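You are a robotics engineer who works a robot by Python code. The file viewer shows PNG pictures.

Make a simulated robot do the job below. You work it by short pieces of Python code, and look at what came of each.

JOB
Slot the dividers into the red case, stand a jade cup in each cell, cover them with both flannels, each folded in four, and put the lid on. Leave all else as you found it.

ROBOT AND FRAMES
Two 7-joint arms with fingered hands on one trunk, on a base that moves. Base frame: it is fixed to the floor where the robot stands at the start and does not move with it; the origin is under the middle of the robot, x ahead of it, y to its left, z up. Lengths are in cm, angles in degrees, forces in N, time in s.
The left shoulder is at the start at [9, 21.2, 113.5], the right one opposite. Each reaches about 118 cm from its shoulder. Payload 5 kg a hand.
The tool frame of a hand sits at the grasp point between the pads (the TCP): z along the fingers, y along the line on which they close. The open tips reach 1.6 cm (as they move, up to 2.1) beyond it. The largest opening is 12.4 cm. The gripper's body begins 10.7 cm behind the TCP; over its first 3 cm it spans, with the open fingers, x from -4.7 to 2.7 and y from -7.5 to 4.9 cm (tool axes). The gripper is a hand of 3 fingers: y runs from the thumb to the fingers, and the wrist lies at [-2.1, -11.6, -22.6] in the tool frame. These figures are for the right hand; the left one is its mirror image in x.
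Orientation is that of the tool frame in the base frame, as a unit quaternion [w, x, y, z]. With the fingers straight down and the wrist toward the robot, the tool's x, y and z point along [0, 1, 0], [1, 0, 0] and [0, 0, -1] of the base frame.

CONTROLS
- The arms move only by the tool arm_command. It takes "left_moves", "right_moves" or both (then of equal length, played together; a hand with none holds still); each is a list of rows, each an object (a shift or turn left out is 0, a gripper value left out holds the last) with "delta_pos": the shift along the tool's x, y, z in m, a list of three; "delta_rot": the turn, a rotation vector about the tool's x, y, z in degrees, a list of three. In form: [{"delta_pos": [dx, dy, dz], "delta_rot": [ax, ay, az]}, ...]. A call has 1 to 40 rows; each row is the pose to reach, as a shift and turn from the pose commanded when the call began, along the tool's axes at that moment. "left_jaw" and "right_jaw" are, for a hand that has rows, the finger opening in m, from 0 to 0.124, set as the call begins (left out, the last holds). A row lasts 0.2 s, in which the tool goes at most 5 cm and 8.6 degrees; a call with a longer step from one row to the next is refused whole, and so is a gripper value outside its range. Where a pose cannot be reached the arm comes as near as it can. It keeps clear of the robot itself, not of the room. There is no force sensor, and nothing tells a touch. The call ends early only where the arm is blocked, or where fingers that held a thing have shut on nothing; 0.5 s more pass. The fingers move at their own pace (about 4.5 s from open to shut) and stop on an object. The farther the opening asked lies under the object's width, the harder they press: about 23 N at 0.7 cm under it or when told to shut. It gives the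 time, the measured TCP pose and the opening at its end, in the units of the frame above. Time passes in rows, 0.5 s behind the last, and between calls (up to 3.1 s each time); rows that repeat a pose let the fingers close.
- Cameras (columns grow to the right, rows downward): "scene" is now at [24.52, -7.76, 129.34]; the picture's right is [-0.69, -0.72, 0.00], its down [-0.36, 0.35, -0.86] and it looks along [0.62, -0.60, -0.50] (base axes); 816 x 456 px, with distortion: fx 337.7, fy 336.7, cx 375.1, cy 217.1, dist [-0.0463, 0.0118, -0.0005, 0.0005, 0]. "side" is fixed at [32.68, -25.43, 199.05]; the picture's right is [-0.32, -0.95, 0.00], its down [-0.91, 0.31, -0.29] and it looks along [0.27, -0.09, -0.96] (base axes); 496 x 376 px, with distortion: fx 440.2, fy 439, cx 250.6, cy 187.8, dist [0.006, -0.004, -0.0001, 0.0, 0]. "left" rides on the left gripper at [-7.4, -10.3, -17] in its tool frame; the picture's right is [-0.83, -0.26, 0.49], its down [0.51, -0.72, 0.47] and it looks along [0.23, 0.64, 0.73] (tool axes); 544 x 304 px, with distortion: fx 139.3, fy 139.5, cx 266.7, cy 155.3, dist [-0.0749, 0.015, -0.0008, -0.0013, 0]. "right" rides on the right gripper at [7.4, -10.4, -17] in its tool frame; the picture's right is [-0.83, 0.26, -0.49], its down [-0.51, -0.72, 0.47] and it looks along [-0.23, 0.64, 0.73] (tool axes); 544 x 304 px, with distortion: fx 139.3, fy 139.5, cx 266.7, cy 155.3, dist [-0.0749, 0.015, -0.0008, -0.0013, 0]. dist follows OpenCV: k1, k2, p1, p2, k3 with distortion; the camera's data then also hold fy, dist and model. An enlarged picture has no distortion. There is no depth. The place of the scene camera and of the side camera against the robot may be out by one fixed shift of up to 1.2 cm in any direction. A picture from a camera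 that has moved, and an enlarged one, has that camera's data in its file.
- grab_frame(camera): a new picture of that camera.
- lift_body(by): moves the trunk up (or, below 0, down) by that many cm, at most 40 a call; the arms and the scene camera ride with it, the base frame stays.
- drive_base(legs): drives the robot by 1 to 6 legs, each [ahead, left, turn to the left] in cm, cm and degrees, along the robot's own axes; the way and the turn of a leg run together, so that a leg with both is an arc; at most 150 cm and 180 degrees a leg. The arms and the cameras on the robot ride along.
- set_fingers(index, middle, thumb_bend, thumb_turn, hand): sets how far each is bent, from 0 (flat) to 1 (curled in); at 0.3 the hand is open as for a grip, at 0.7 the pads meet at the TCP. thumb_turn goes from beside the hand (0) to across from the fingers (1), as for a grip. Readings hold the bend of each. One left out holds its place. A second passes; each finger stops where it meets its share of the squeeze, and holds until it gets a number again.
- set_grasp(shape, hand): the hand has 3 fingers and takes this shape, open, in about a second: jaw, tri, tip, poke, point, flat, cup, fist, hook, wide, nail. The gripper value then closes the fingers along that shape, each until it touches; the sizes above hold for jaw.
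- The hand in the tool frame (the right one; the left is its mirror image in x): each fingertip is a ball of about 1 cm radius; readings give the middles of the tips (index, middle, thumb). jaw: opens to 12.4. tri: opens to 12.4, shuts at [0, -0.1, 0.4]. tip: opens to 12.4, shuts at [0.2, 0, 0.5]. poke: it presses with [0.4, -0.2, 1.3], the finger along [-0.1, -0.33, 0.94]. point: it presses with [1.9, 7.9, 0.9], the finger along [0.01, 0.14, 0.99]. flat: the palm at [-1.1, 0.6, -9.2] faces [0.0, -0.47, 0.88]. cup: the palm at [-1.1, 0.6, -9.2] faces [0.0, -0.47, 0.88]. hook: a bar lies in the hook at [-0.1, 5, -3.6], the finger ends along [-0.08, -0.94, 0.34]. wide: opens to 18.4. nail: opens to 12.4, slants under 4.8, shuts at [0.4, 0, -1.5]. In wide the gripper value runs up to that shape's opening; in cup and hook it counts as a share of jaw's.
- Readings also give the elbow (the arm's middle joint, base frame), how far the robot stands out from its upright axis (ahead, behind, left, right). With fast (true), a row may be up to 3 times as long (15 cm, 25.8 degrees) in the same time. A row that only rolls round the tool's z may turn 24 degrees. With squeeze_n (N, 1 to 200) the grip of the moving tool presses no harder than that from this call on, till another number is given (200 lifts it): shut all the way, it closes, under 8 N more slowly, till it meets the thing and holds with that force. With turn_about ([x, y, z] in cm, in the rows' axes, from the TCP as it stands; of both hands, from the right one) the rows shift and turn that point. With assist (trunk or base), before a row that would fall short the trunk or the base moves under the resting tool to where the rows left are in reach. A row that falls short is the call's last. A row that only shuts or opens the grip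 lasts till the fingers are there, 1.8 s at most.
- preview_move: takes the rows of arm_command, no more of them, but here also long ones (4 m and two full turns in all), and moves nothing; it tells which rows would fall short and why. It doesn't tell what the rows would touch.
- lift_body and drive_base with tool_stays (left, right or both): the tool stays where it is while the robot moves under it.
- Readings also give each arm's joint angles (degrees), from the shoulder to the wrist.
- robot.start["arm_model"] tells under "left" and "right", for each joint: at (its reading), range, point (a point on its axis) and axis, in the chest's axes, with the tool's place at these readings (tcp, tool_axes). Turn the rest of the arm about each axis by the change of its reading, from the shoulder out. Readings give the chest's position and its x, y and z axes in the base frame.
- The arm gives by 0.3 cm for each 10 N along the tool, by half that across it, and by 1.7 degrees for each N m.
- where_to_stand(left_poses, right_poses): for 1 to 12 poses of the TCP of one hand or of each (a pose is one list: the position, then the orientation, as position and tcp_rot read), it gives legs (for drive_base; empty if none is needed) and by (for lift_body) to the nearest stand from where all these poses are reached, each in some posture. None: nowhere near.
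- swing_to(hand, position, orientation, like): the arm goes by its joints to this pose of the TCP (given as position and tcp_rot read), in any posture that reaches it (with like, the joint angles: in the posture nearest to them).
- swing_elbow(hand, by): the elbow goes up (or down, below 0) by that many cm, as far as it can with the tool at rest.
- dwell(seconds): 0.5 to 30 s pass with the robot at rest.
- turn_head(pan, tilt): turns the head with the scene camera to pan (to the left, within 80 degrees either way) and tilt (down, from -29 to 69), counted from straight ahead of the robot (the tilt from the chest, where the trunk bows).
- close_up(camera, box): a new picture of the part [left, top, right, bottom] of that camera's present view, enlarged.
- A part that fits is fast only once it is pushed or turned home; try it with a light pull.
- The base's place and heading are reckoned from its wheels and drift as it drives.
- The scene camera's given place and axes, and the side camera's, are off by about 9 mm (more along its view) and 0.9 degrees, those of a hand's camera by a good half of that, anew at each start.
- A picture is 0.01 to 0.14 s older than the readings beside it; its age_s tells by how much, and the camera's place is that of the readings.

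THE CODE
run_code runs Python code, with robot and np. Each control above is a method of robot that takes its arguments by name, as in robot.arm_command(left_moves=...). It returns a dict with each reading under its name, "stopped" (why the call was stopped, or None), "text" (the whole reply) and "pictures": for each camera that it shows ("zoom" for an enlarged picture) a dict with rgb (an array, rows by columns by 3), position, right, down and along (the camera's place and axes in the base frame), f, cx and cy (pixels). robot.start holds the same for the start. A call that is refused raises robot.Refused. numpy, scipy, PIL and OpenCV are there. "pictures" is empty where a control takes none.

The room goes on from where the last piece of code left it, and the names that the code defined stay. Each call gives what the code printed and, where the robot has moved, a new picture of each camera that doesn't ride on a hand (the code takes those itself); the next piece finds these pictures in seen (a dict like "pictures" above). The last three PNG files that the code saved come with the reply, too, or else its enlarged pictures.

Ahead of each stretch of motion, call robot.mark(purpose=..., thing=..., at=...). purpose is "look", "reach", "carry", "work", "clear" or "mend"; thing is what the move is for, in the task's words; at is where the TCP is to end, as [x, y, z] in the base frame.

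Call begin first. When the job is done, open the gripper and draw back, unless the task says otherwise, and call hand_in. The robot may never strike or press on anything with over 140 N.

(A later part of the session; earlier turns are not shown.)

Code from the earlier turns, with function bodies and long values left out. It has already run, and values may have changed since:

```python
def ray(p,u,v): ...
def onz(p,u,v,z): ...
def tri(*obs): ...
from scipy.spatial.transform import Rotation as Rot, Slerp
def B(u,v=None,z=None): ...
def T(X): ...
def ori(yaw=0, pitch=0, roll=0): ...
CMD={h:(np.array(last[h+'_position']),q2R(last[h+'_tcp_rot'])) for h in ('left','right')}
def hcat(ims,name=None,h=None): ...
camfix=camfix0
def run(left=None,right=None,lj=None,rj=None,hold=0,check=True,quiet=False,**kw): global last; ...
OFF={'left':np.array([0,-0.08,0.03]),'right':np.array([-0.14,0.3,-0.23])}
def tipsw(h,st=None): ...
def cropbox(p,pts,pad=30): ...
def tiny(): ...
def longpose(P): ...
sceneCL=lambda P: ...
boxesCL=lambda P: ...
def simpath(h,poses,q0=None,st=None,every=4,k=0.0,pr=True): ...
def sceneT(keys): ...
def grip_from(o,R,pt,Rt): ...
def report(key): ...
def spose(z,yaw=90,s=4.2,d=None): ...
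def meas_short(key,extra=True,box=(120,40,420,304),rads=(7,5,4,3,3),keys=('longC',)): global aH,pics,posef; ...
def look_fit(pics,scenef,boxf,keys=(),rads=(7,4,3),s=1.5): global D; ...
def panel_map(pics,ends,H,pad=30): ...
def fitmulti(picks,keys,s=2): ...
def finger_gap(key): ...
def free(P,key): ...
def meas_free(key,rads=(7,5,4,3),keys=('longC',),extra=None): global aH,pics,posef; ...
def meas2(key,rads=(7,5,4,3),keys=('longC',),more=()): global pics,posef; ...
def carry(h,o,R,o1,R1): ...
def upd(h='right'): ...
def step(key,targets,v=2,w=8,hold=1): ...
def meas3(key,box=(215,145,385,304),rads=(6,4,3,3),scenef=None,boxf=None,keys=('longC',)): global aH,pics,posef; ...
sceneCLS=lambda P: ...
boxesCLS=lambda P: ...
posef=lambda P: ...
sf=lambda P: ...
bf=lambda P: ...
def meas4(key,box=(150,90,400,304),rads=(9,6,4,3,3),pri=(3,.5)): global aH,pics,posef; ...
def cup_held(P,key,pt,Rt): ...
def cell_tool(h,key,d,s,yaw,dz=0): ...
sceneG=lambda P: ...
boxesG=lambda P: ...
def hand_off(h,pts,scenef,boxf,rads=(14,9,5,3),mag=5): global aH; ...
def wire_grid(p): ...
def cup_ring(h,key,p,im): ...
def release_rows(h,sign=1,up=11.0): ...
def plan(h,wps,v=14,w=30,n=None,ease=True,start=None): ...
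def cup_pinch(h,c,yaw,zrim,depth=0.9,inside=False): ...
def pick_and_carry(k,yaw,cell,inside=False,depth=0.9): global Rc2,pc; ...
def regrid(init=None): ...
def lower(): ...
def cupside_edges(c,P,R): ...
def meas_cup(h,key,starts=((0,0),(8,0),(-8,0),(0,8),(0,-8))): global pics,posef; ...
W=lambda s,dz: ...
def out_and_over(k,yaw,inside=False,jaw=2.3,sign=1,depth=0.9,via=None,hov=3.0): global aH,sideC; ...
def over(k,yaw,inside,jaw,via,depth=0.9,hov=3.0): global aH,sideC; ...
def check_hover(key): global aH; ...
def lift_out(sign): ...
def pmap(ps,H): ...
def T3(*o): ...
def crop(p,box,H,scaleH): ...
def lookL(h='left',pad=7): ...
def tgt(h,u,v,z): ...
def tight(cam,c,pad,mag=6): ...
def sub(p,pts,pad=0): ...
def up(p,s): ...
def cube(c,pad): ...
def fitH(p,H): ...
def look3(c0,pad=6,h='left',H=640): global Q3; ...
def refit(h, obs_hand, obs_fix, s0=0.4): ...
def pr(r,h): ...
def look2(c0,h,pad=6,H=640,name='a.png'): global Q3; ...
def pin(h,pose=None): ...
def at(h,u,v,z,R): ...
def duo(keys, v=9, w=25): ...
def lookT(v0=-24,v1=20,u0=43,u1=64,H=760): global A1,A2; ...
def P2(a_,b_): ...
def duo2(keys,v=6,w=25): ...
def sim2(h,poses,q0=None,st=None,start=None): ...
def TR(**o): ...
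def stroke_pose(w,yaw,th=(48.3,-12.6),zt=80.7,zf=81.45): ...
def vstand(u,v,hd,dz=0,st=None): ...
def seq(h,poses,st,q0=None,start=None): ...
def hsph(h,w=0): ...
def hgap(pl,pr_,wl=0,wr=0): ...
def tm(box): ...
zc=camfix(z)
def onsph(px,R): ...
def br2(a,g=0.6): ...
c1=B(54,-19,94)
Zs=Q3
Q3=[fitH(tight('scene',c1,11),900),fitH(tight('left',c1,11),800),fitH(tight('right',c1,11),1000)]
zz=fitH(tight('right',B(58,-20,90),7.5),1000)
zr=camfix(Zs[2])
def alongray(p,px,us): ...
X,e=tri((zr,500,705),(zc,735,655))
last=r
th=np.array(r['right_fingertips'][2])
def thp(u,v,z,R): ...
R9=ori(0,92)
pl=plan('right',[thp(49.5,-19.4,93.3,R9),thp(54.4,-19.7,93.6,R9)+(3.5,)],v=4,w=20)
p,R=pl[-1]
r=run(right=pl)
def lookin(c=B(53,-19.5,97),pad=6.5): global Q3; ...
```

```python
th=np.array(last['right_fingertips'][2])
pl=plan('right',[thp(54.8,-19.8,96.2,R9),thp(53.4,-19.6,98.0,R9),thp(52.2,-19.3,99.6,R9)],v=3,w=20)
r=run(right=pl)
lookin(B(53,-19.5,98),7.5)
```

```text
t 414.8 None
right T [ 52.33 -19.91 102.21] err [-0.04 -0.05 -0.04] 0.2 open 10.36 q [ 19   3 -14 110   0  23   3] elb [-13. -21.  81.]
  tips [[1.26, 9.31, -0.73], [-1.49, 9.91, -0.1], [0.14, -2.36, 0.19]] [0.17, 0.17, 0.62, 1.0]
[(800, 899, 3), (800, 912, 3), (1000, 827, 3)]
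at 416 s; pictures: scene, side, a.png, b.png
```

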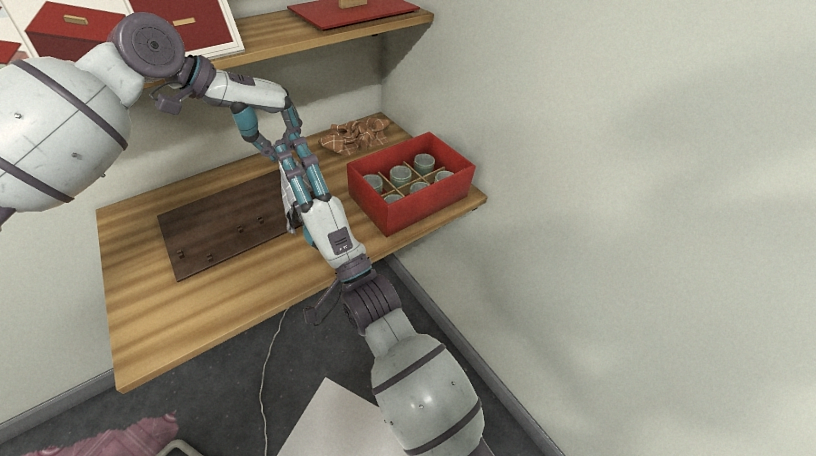

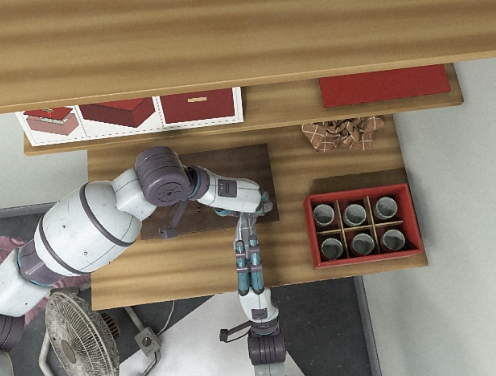

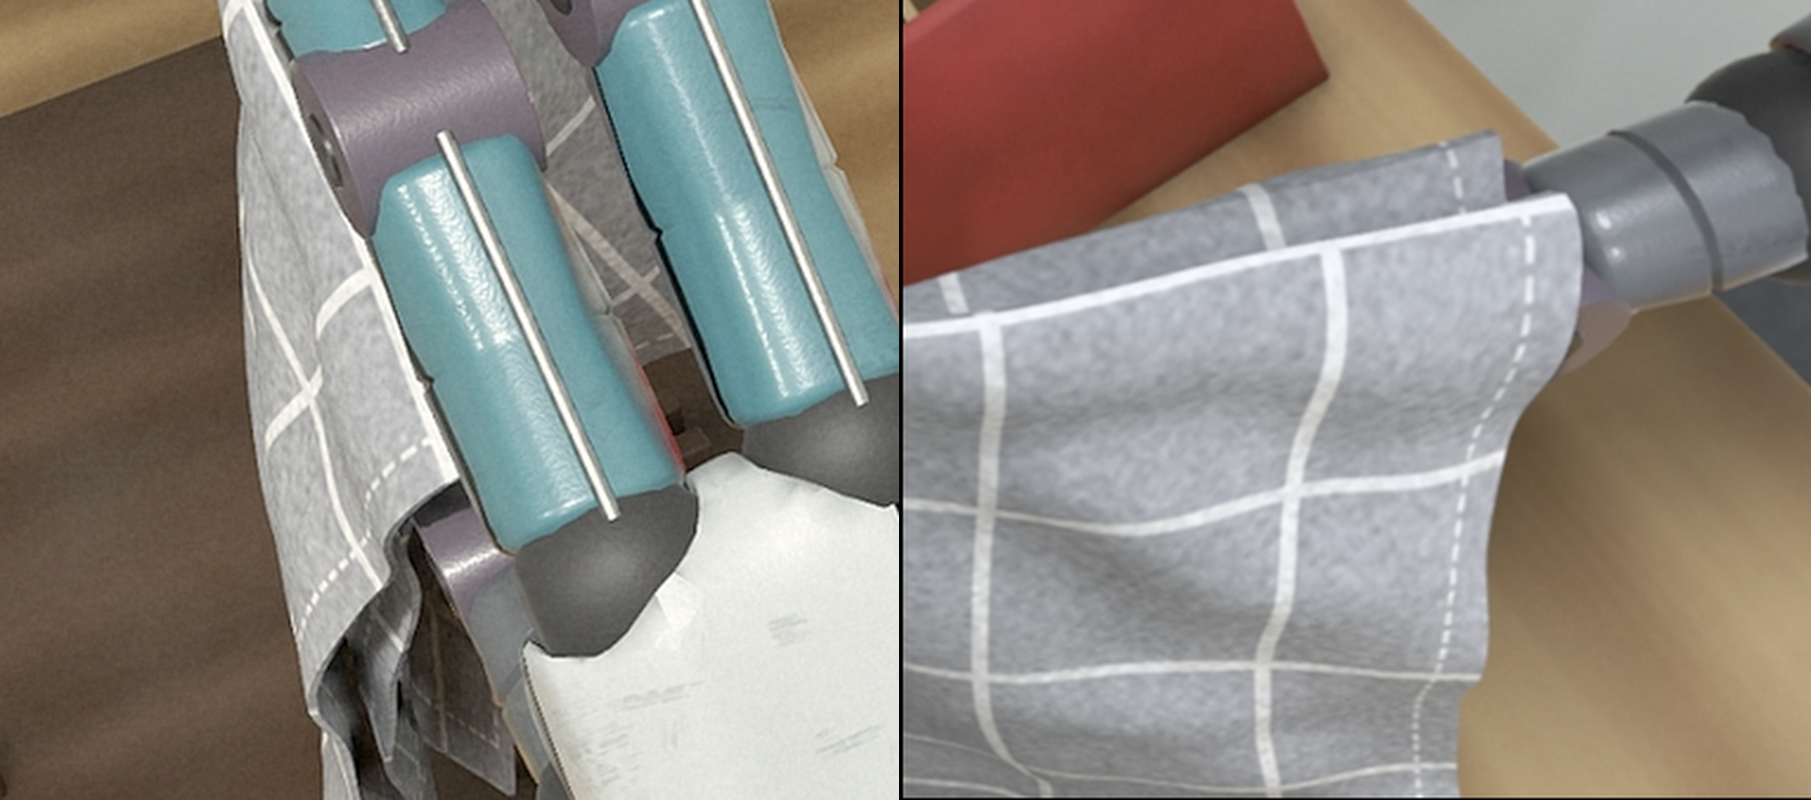

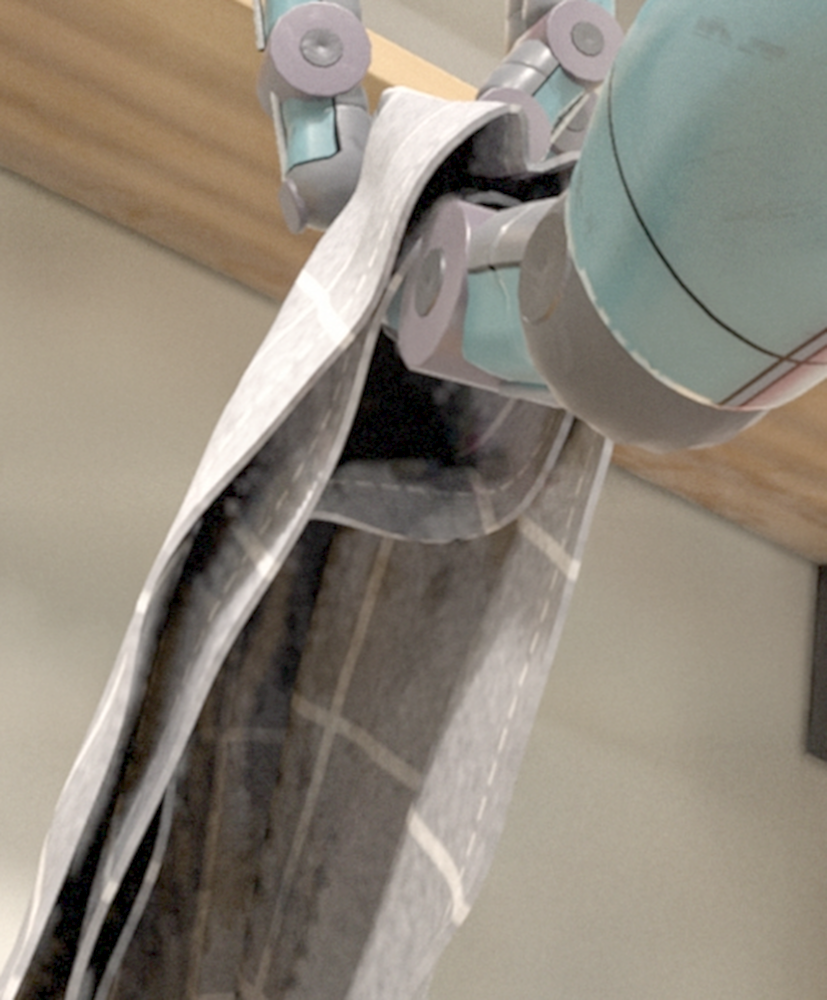

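```python
R8=ori(0,85)
pl=plan('right',[thp(51.3,-19.4,101.4,ori(0,89)),thp(50.9,-19.8,103.2,R8)],v=3,w=20)
r=run(right=pl)
Q3=[fitH(tight('scene',B(54,-20,95),11),800),fitH(tight('left',B(54,-20,95),11),800),fitH(tight('right',B(54,-20,94),11),1100)]
hcat([br2(Q3[0]['rgb'],.8),br2(Q3[1]['rgb'],.8)],'a.png');hcat([br2(Q3[2]['rgb'],.6)],'b.png');print([q['rgb'].shape for q in Q3])
```

```text
t 417.8 None
right T [ 51.31 -20.47 105.87] err [-0.05 -0.11  0.  ] 0.3 open 10.37 q [ 18   4 -14 119   0   8   3] elb [-14. -22.  81.]
  tips [[1.26, 9.31, -0.73], [-1.49, 9.91, -0.1], [0.06, -2.41, 0.28]] [0.17, 0.17, 0.62, 1.0]
[(800, 919, 3), (800, 878, 3), (1100, 1388, 3)]
at 419 s; pictures: scene, side, a.png, b.png
```

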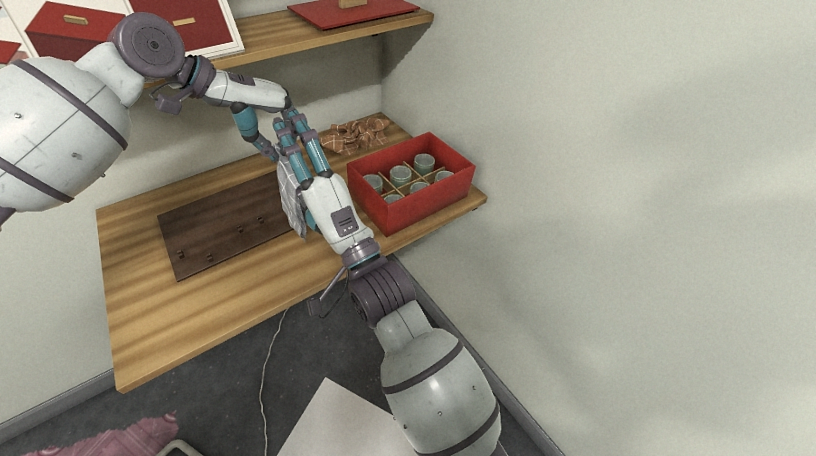

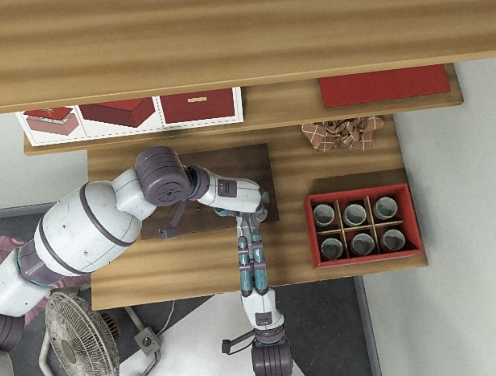

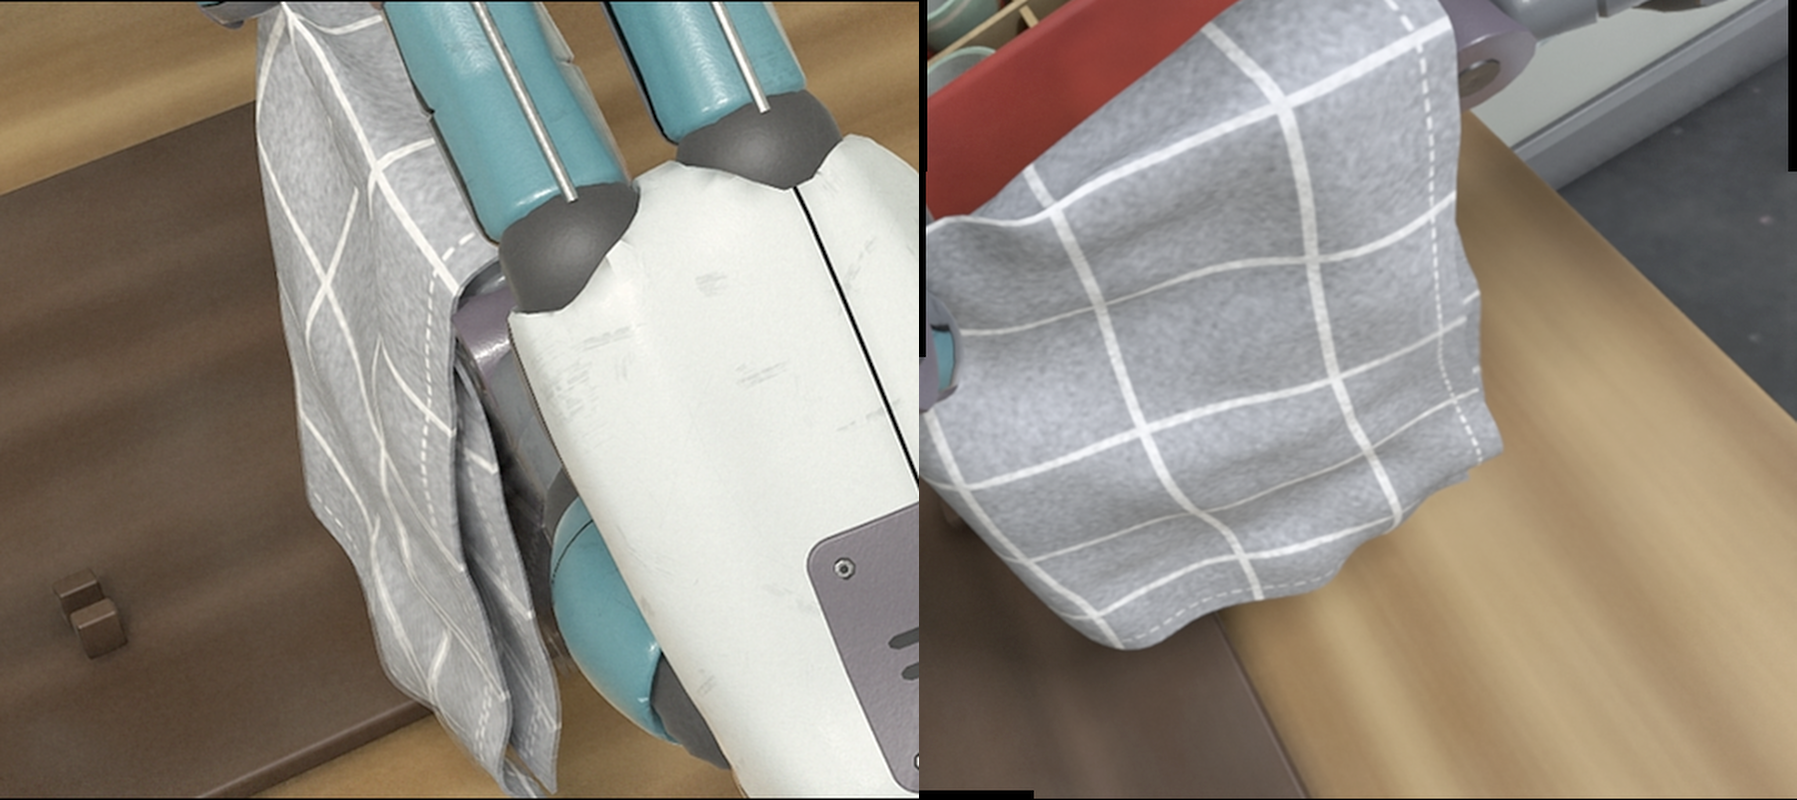

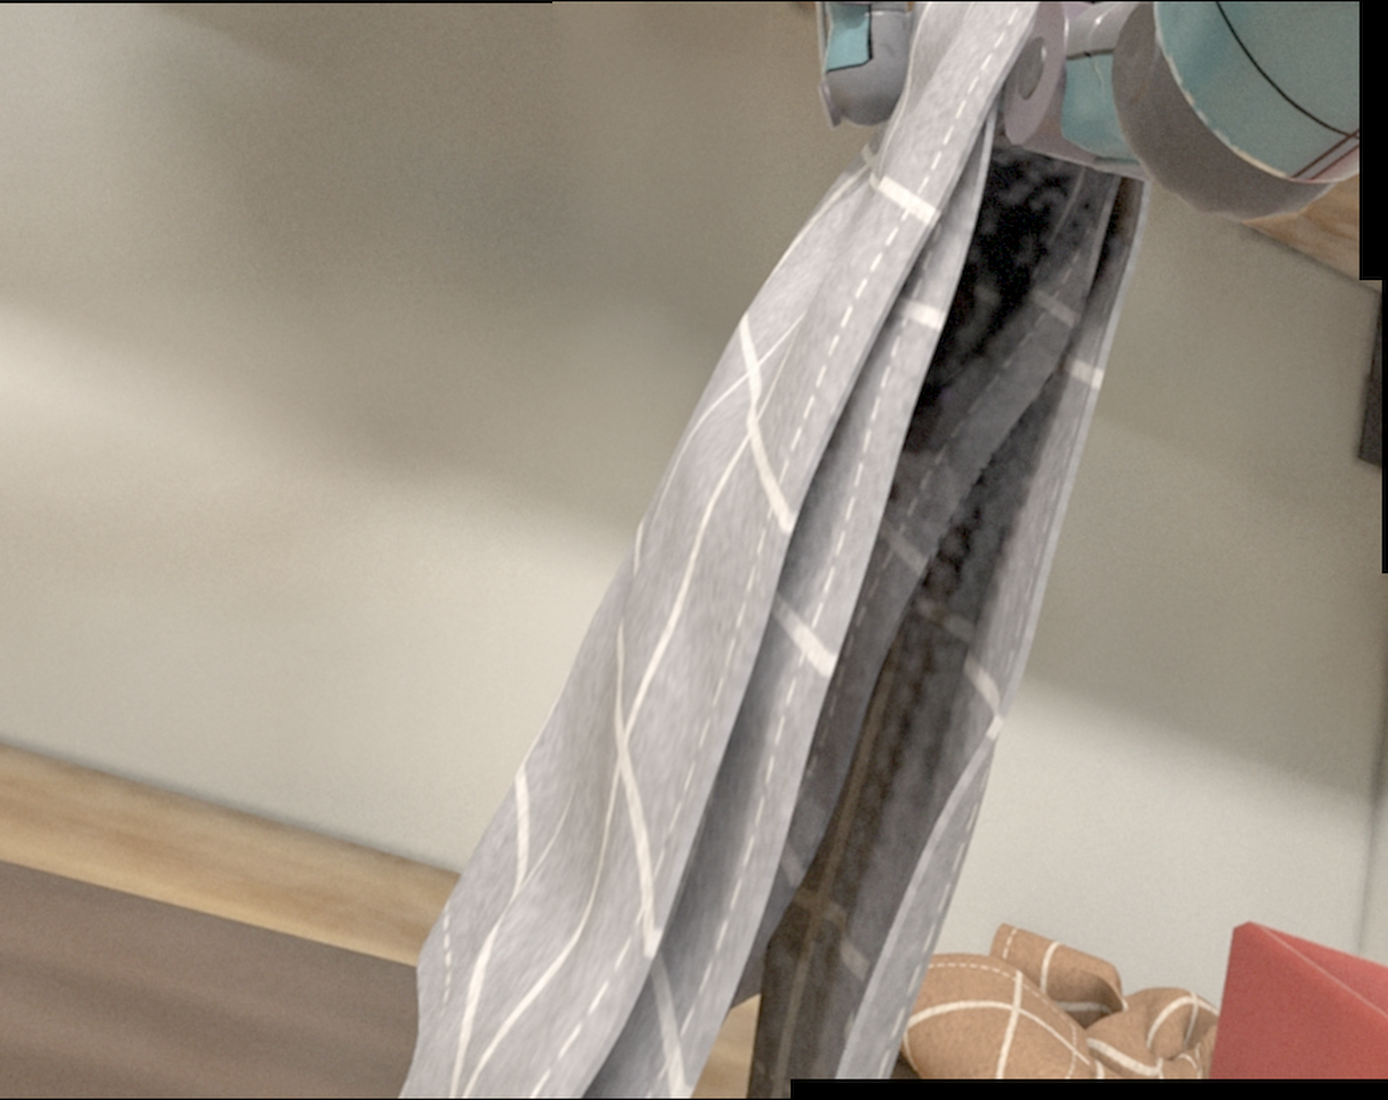

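```python
c3=B(52,-20,89)
Q3=[fitH(tight('scene',c3,7),800),fitH(tight('side',B(54,-20,98),9),800),fitH(tight('right',c3,7),900)]
hcat([br2(Q3[0]['rgb'],.8),br2(Q3[1]['rgb'],.8)],'a.png');hcat([br2(Q3[2]['rgb'],.6)],'b.png');print([q['rgb'].shape for q in Q3])
```

```text
[(800, 979, 3), (800, 811, 3), (900, 1781, 3)]
at 419 s; pictures: a.png, b.png
```

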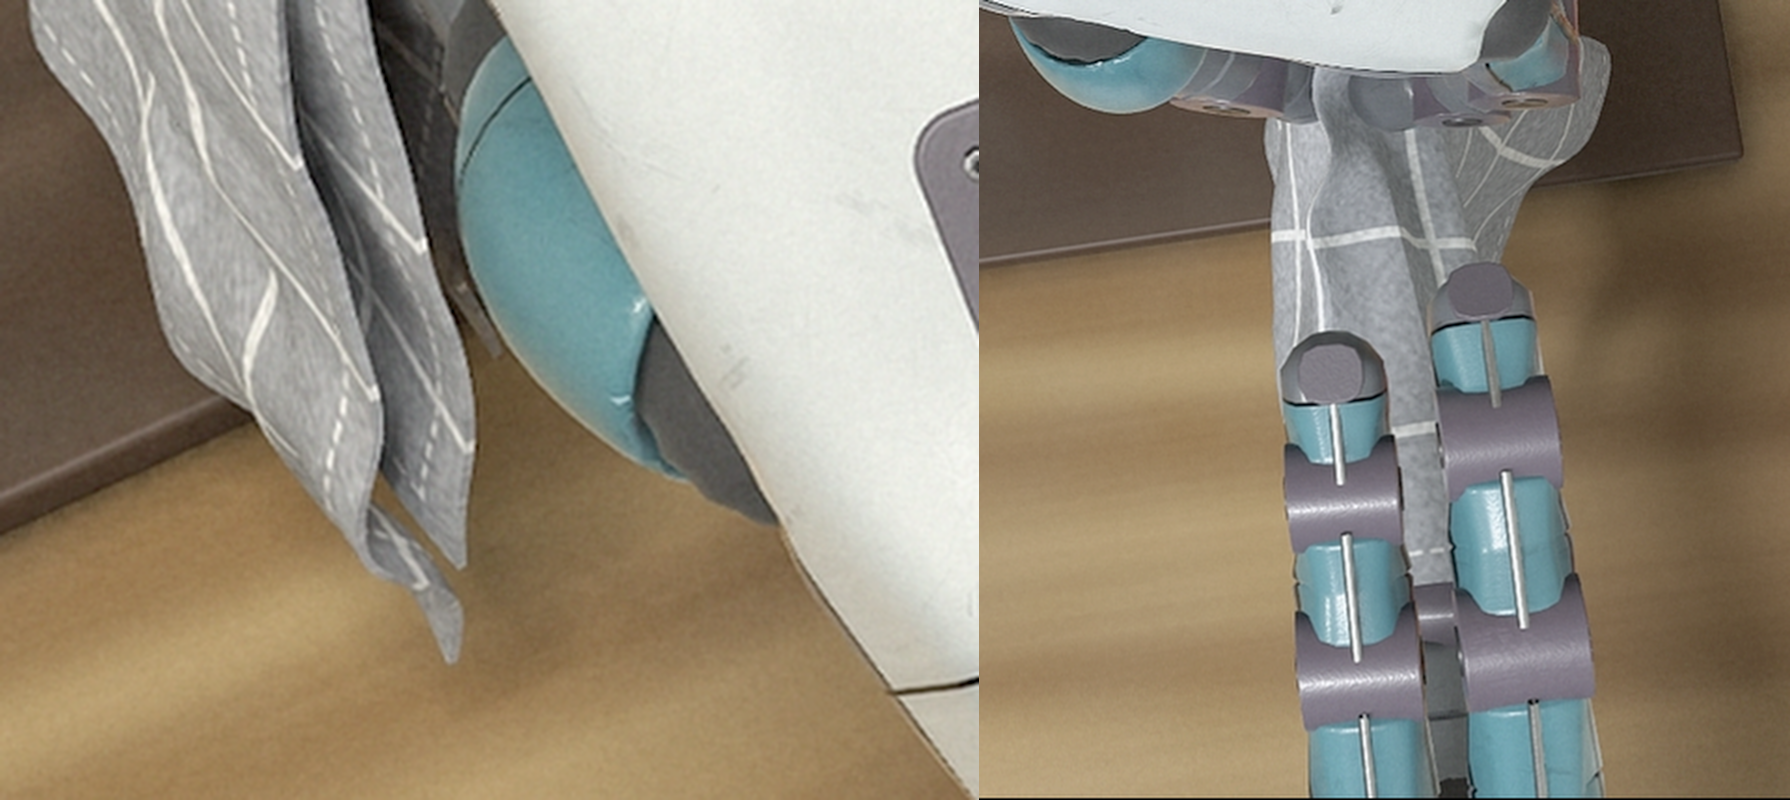

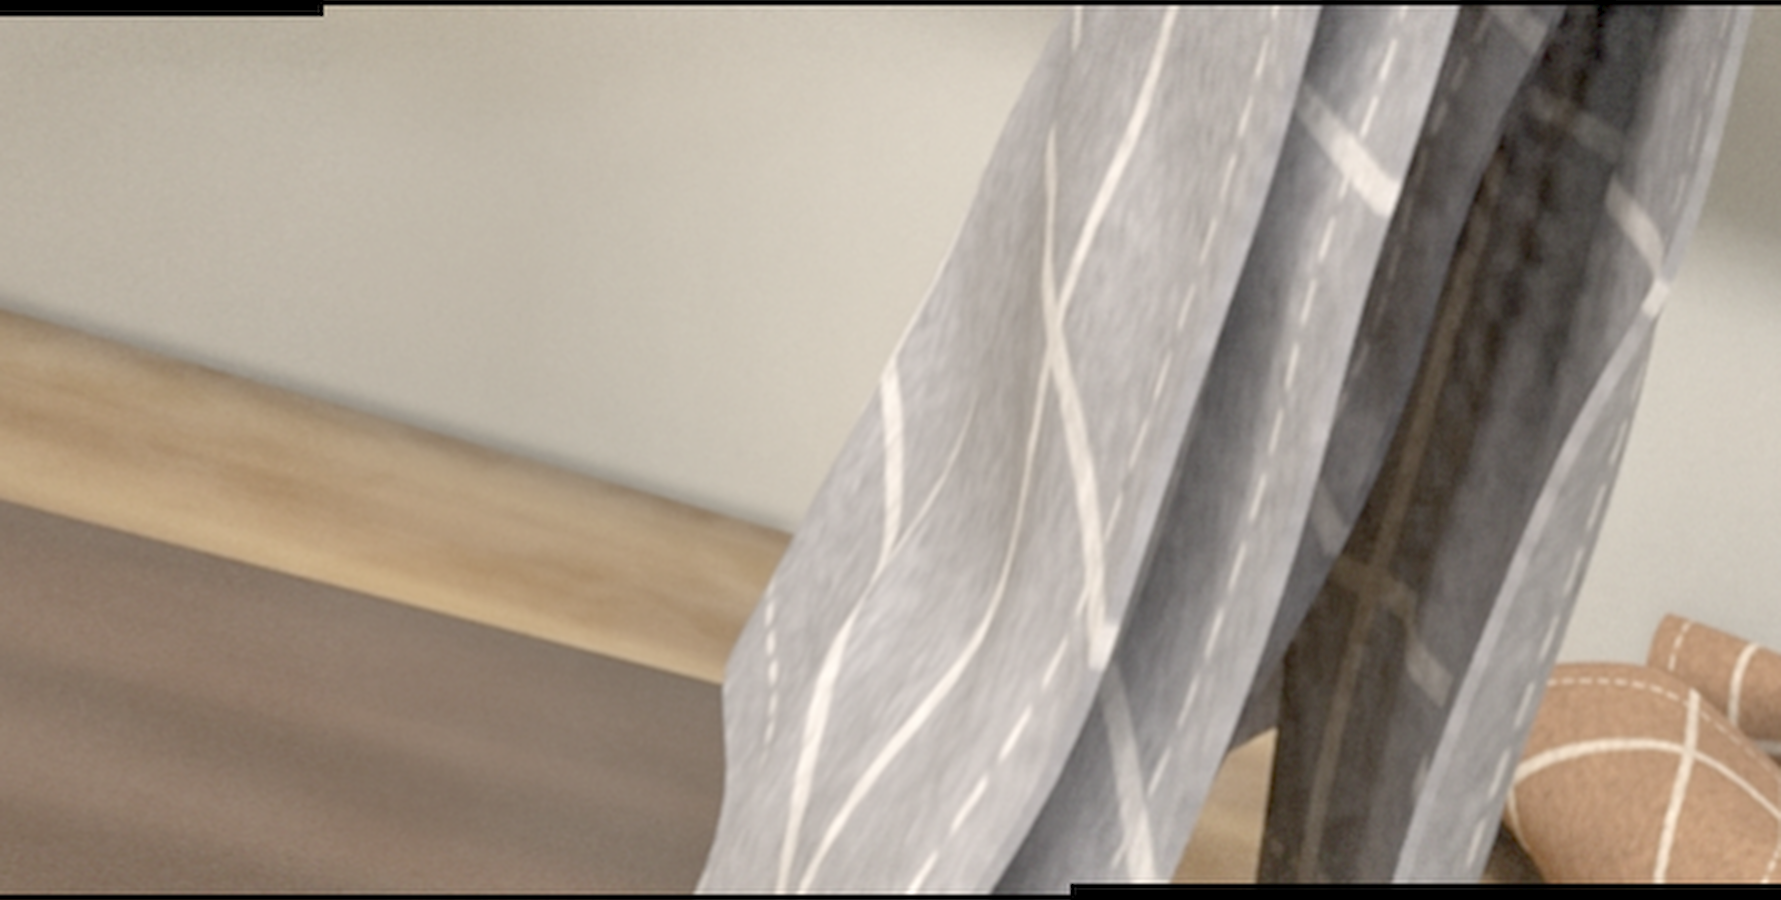

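```python
s_=camfix(Q3[0])
print('inner top 1st/2nd mark',TR(s=(462,290),r=(1335,550)),TR(s=(428,85),r=(1335,550)),TR(s=(428,85),r=(1538,48)))
print('outer bot 2nd',TR(s=(376,396),r=(1100,660)),'inner bot 2nd',TR(s=(425,250),r=(1392,205)),'inner bot 1st',TR(s=(470,448),r=(1150,885)))
for nm,px,zs in [('inner top',(495,355),(85,86,87)),('outer bot',(452,660),(85,86,87)),('inner bot',(463,567),(87,88,89))]: print(nm,[T(onz(s_,*px,z)).round(1) for z in zs])
print('outer top marks',alongray(camfix(Q3[2]),(1660,295),(47,48,49,50)))
```

```text
inner top 1st/2nd mark (array([ 51.1, -19.8,  92.4]), [0.32, 0.32]) (array([ 54.7, -21.1,  91.7]), [0.5, 0.5]) (array([ 50.9, -19.9,  95.8]), [0.43, 0.43])
outer bot 2nd (array([ 51.1, -18.5,  91.5]), [0.19, 0.19]) inner bot 2nd (array([ 50. , -19. ,  94.5]), [0.19, 0.19]) inner bot 1st (array([ 50.6, -19.2,  90.7]), [0.17, 0.17])
inner top [array([ 56.7, -21.3,  85. ]), array([ 55.8, -21.1,  86. ]), array([ 54.9, -20.8,  87. ])]
outer bot [array([ 52.6, -18.8,  85. ]), array([ 51.8, -18.6,  86. ]), array([ 51. , -18.4,  87. ])]
inner bot [array([ 52.1, -19.1,  87. ]), array([ 51.3, -18.9,  88. ]), array([ 50.5, -18.6,  89. ])]
outer top marks [array([ 47. , -20. ,  94.8]), array([ 48. , -20.6,  94.7]), array([ 49. , -21.1,  94.6]), array([ 50. , -21.7,  94.5])]
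at 419 s; pictures: none, as the robot has not moved
```

```python
def rollu(R,a): return Rot.from_rotvec(B(1,0,0)*np.radians(a)).as_matrix()@R
R45=rollu(ori(0,90),-50)
pl=plan('right',[thp(51.3,-19.4,101.2,ori(0,88)),thp(52.5,-19.2,98.9,ori(0,90)),thp(52.6,-18.2,98.7,R45)],v=4,w=28)
o=simpath('right',pl,every=6)
print(min(np.linalg.norm((p+R@np.array(last['right_fingertips'][0]))-(CMD['left'][0]+hsph('left')[:,:3]@CMD['left'][1].T),axis=1).min() for p,R in pl))
robot.mark(purpose='mend',thing='grey flannel: centre both layers on the thumb',at=list(pl[-1][0]))
r=run(right=pl)
c3=B(52,-19,98)
Q3=[fitH(tight('scene',c3,6),800),fitH(tight('side',c3,6),800),fitH(tight('right',B(52,-19,96),8),1000)]
hcat([br2(Q3[0]['rgb'],.8),br2(Q3[1]['rgb'],.8)],'a.png');hcat([br2(Q3[2]['rgb'],.6)],'b.png');print([q['rgb'].shape for q in Q3])
```

```text
5 [ 52. -20. 102.] [ 18   3 -15 111   0  19   3] m 26 e 0.0 elb [-14. -21.  81.] wr [ 30. -22.  91.]
   11 [ 53. -19. 101.] [ 23  15 -20 110  -9  20  -2] m 34 e 0.0 elb [-13. -31.  83.] wr [ 30. -26.  91.]
   17 [ 53. -17. 101.] [ 29  27 -29 114 -19  12  -7] m 30 e 0.0 elb [-11. -41.  87.] wr [ 30. -27.  95.]
7.921777537658754
t 422.7 None
right T [ 52.82 -16.96 100.61] err [-0.03 -0.06 -0.01] 0.2 open 10.37 q [ 29  27 -29 114 -18  12  -7] elb [-11. -41.  87.]
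  tips [[1.26, 9.31, -0.73], [-1.49, 9.91, -0.1], [0.06, -2.41, 0.28]] [0.17, 0.17, 0.62, 1.0]
[(800, 916, 3), (800, 803, 3), (1000, 921, 3)]
at 423 s; pictures: scene, side, a.png, b.png
```

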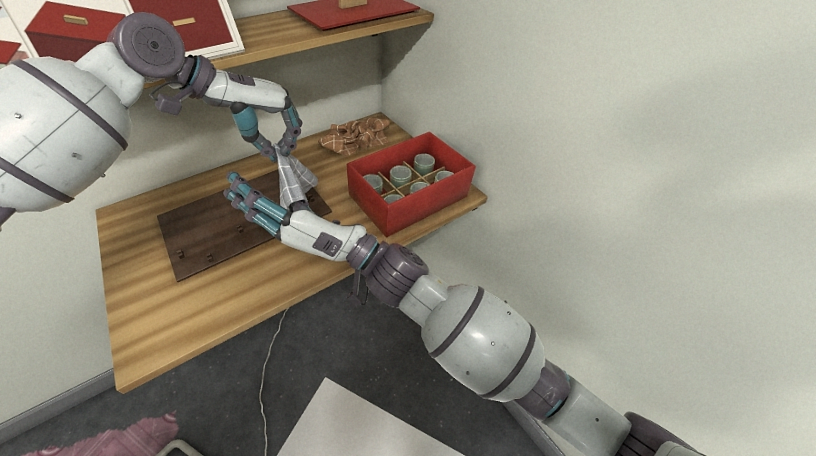

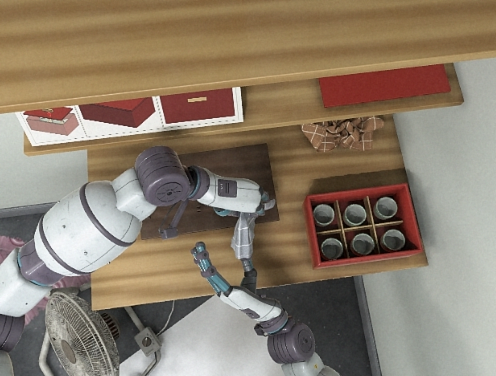

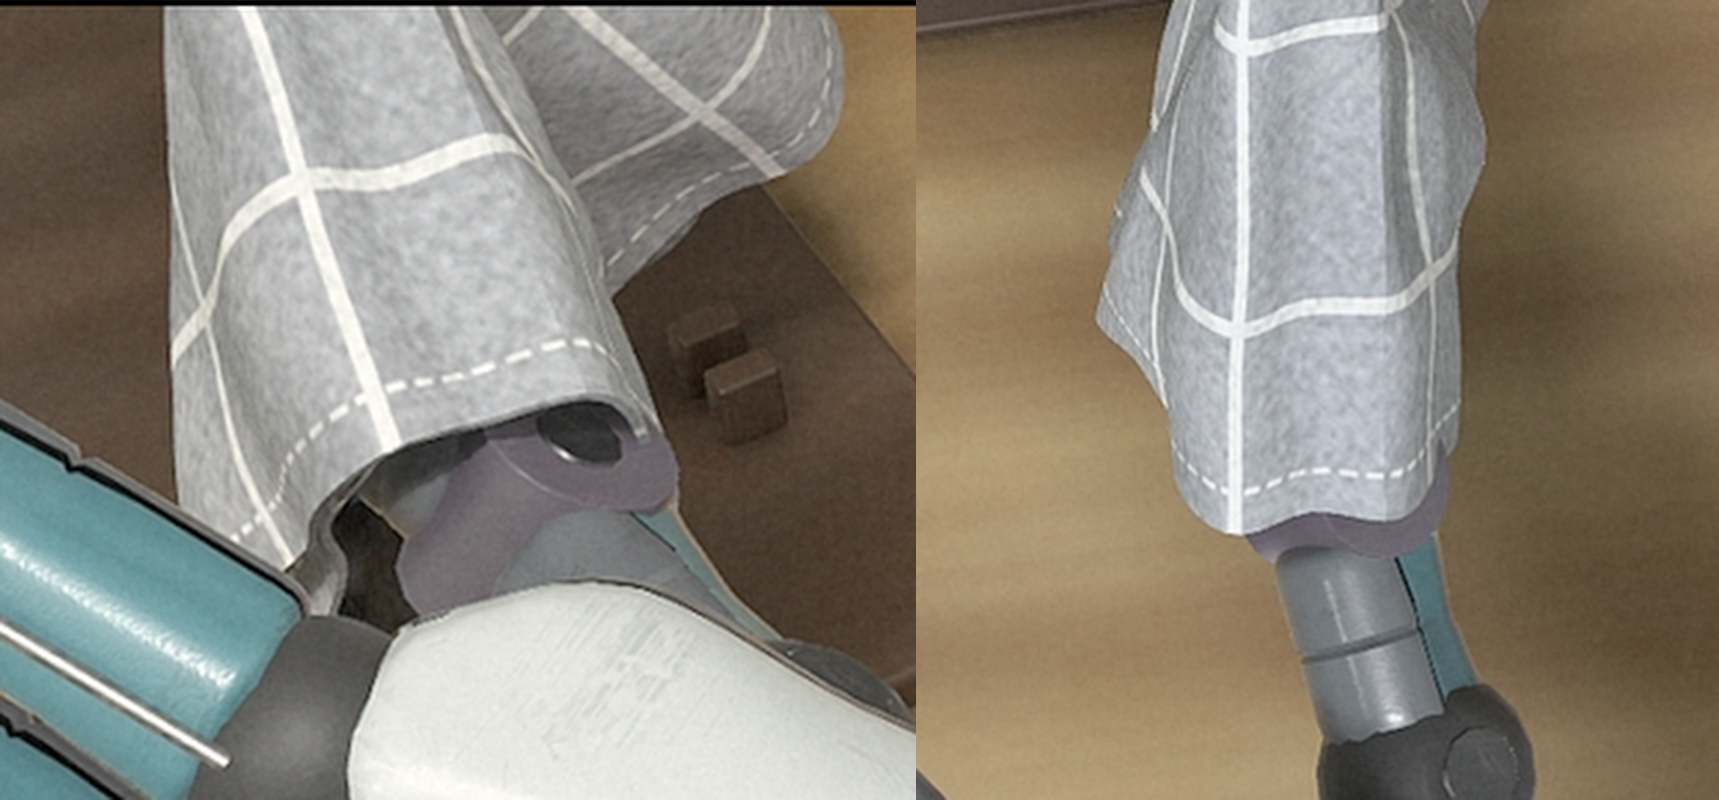

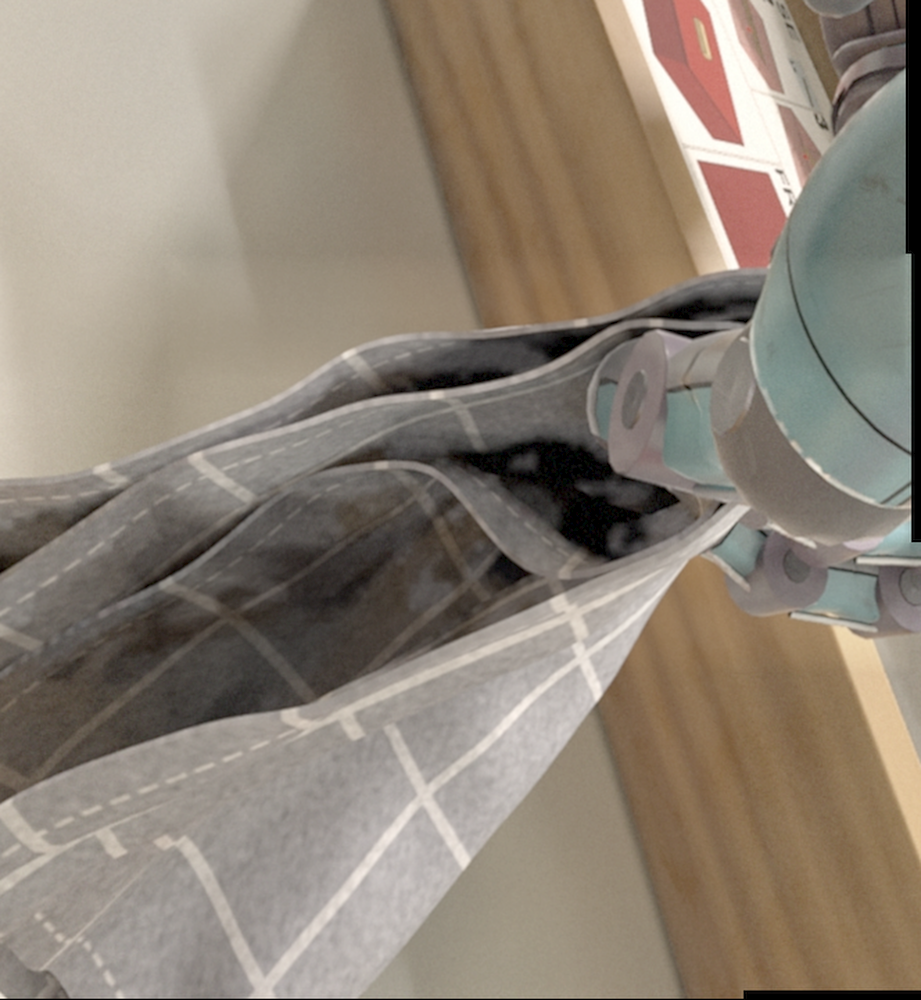

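```python
pl=plan('right',[thp(52.0,-17.6,99.9,R45),thp(51.3,-18.4,101.6,R45),thp(50.9,-19.6,103.3,R45)],v=4,w=28)
r=run(right=pl)
Q3=[fitH(tight('scene',B(53,-20,97),10),900),fitH(tight('side',B(52,-20,102),6),900),fitH(tight('right',B(52,-20,95),10),1100)]
hcat([br2(Q3[0]['rgb'],.8),br2(Q3[1]['rgb'],.8)],'a.png');hcat([br2(Q3[2]['rgb'],.6)],'b.png');print([q['rgb'].shape for q in Q3])
```

```text
t 425.5 None
right T [ 51.12 -18.39 105.21] err [-0.03 -0.09 -0.01] 0.3 open 10.37 q [ 30  31 -29 120 -17   8  -4] elb [-11. -44.  88.]
  tips [[1.26, 9.31, -0.73], [-1.49, 9.91, -0.1], [0.06, -2.41, 0.28]] [0.17, 0.17, 0.62, 1.0]
[(900, 1014, 3), (900, 900, 3), (1100, 1265, 3)]
at 426 s; pictures: scene, side, a.png, b.png
```

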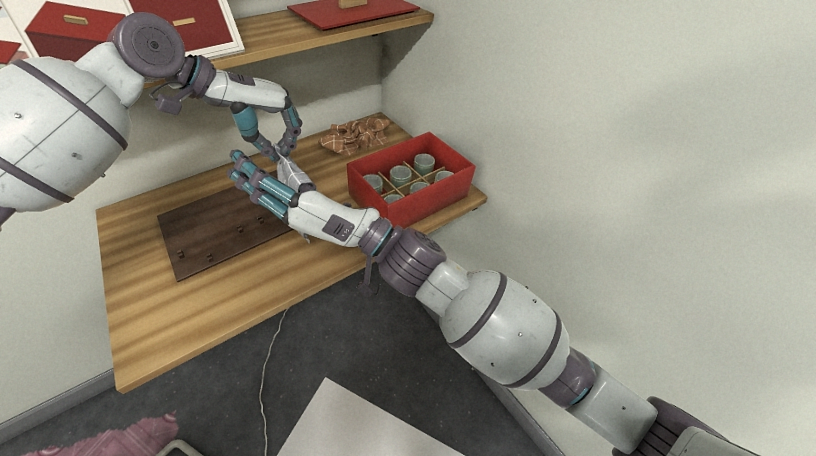

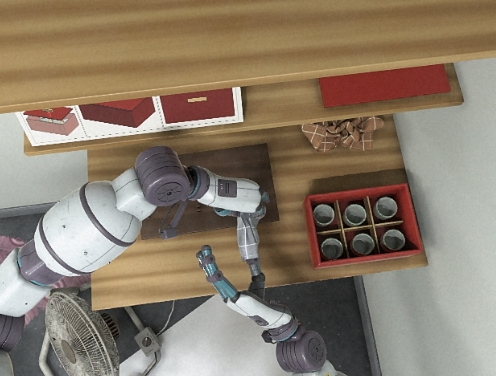

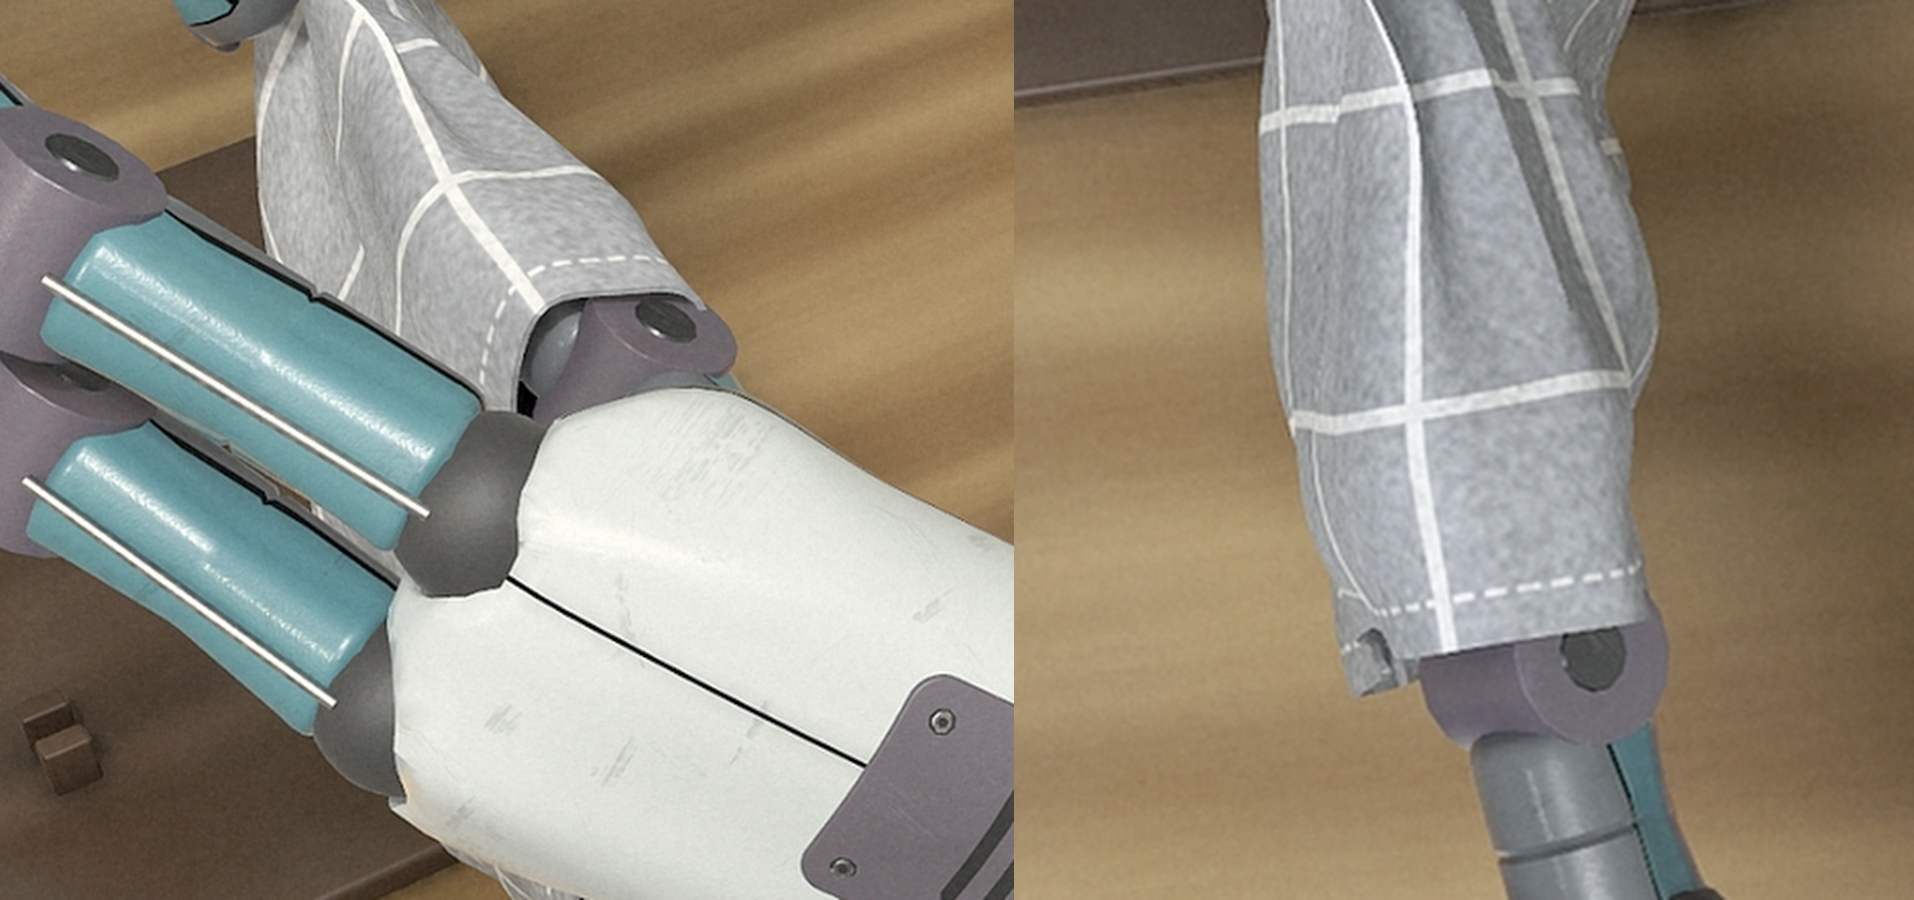

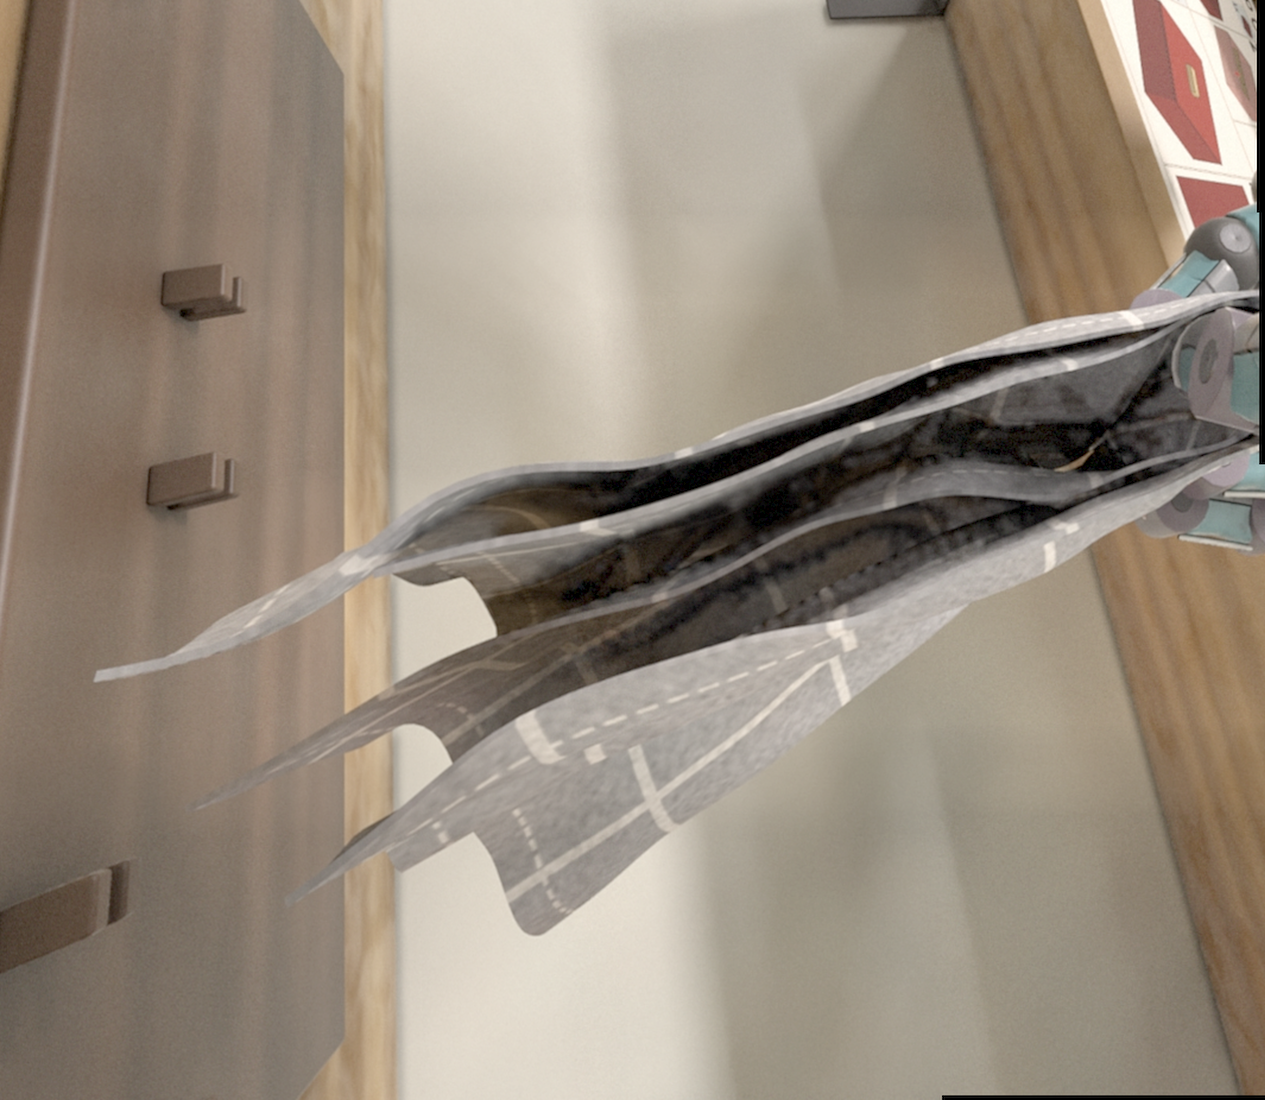

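```python
pl=plan('right',[thp(51.4,-19.6,101.2,R45),thp(52.8,-19.5,98.7,R45),thp(54.2,-18.8,97.0,R45),thp(54.3,-16.6,97.2,R45)],v=4.5,w=28)
robot.mark(purpose='mend',thing='grey flannel: bring both layers into register on the thumb',at=list(pl[-1][0]))
r=run(right=pl)
def lookth(c=B(52,-18,99)):
    global Q3
    Q3=[fitH(tight('scene',c,6),800),fitH(tight('side',c,6),800),fitH(tight('right',c+np.array([0,0,-3]),8),1000)]
    hcat([br2(Q3[0]['rgb'],.8),br2(Q3[1]['rgb'],.8)],'a.png');hcat([br2(Q3[2]['rgb'],.6)],'b.png');print([q['rgb'].shape for q in Q3])
lookth()
```

```text
t 429.2 None
right T [ 54.52 -15.46  99.13] err [-0.04 -0.16  0.01] 0.4 open 10.37 q [ 30  24 -30 110 -19  13  -8] elb [-10. -39.  86.]
  tips [[1.26, 9.31, -0.73], [-1.49, 9.91, -0.1], [0.06, -2.41, 0.28]] [0.17, 0.17, 0.62, 1.0]
[(800, 919, 3), (800, 803, 3), (1000, 972, 3)]
at 430 s; pictures: scene, side, a.png, b.png
```

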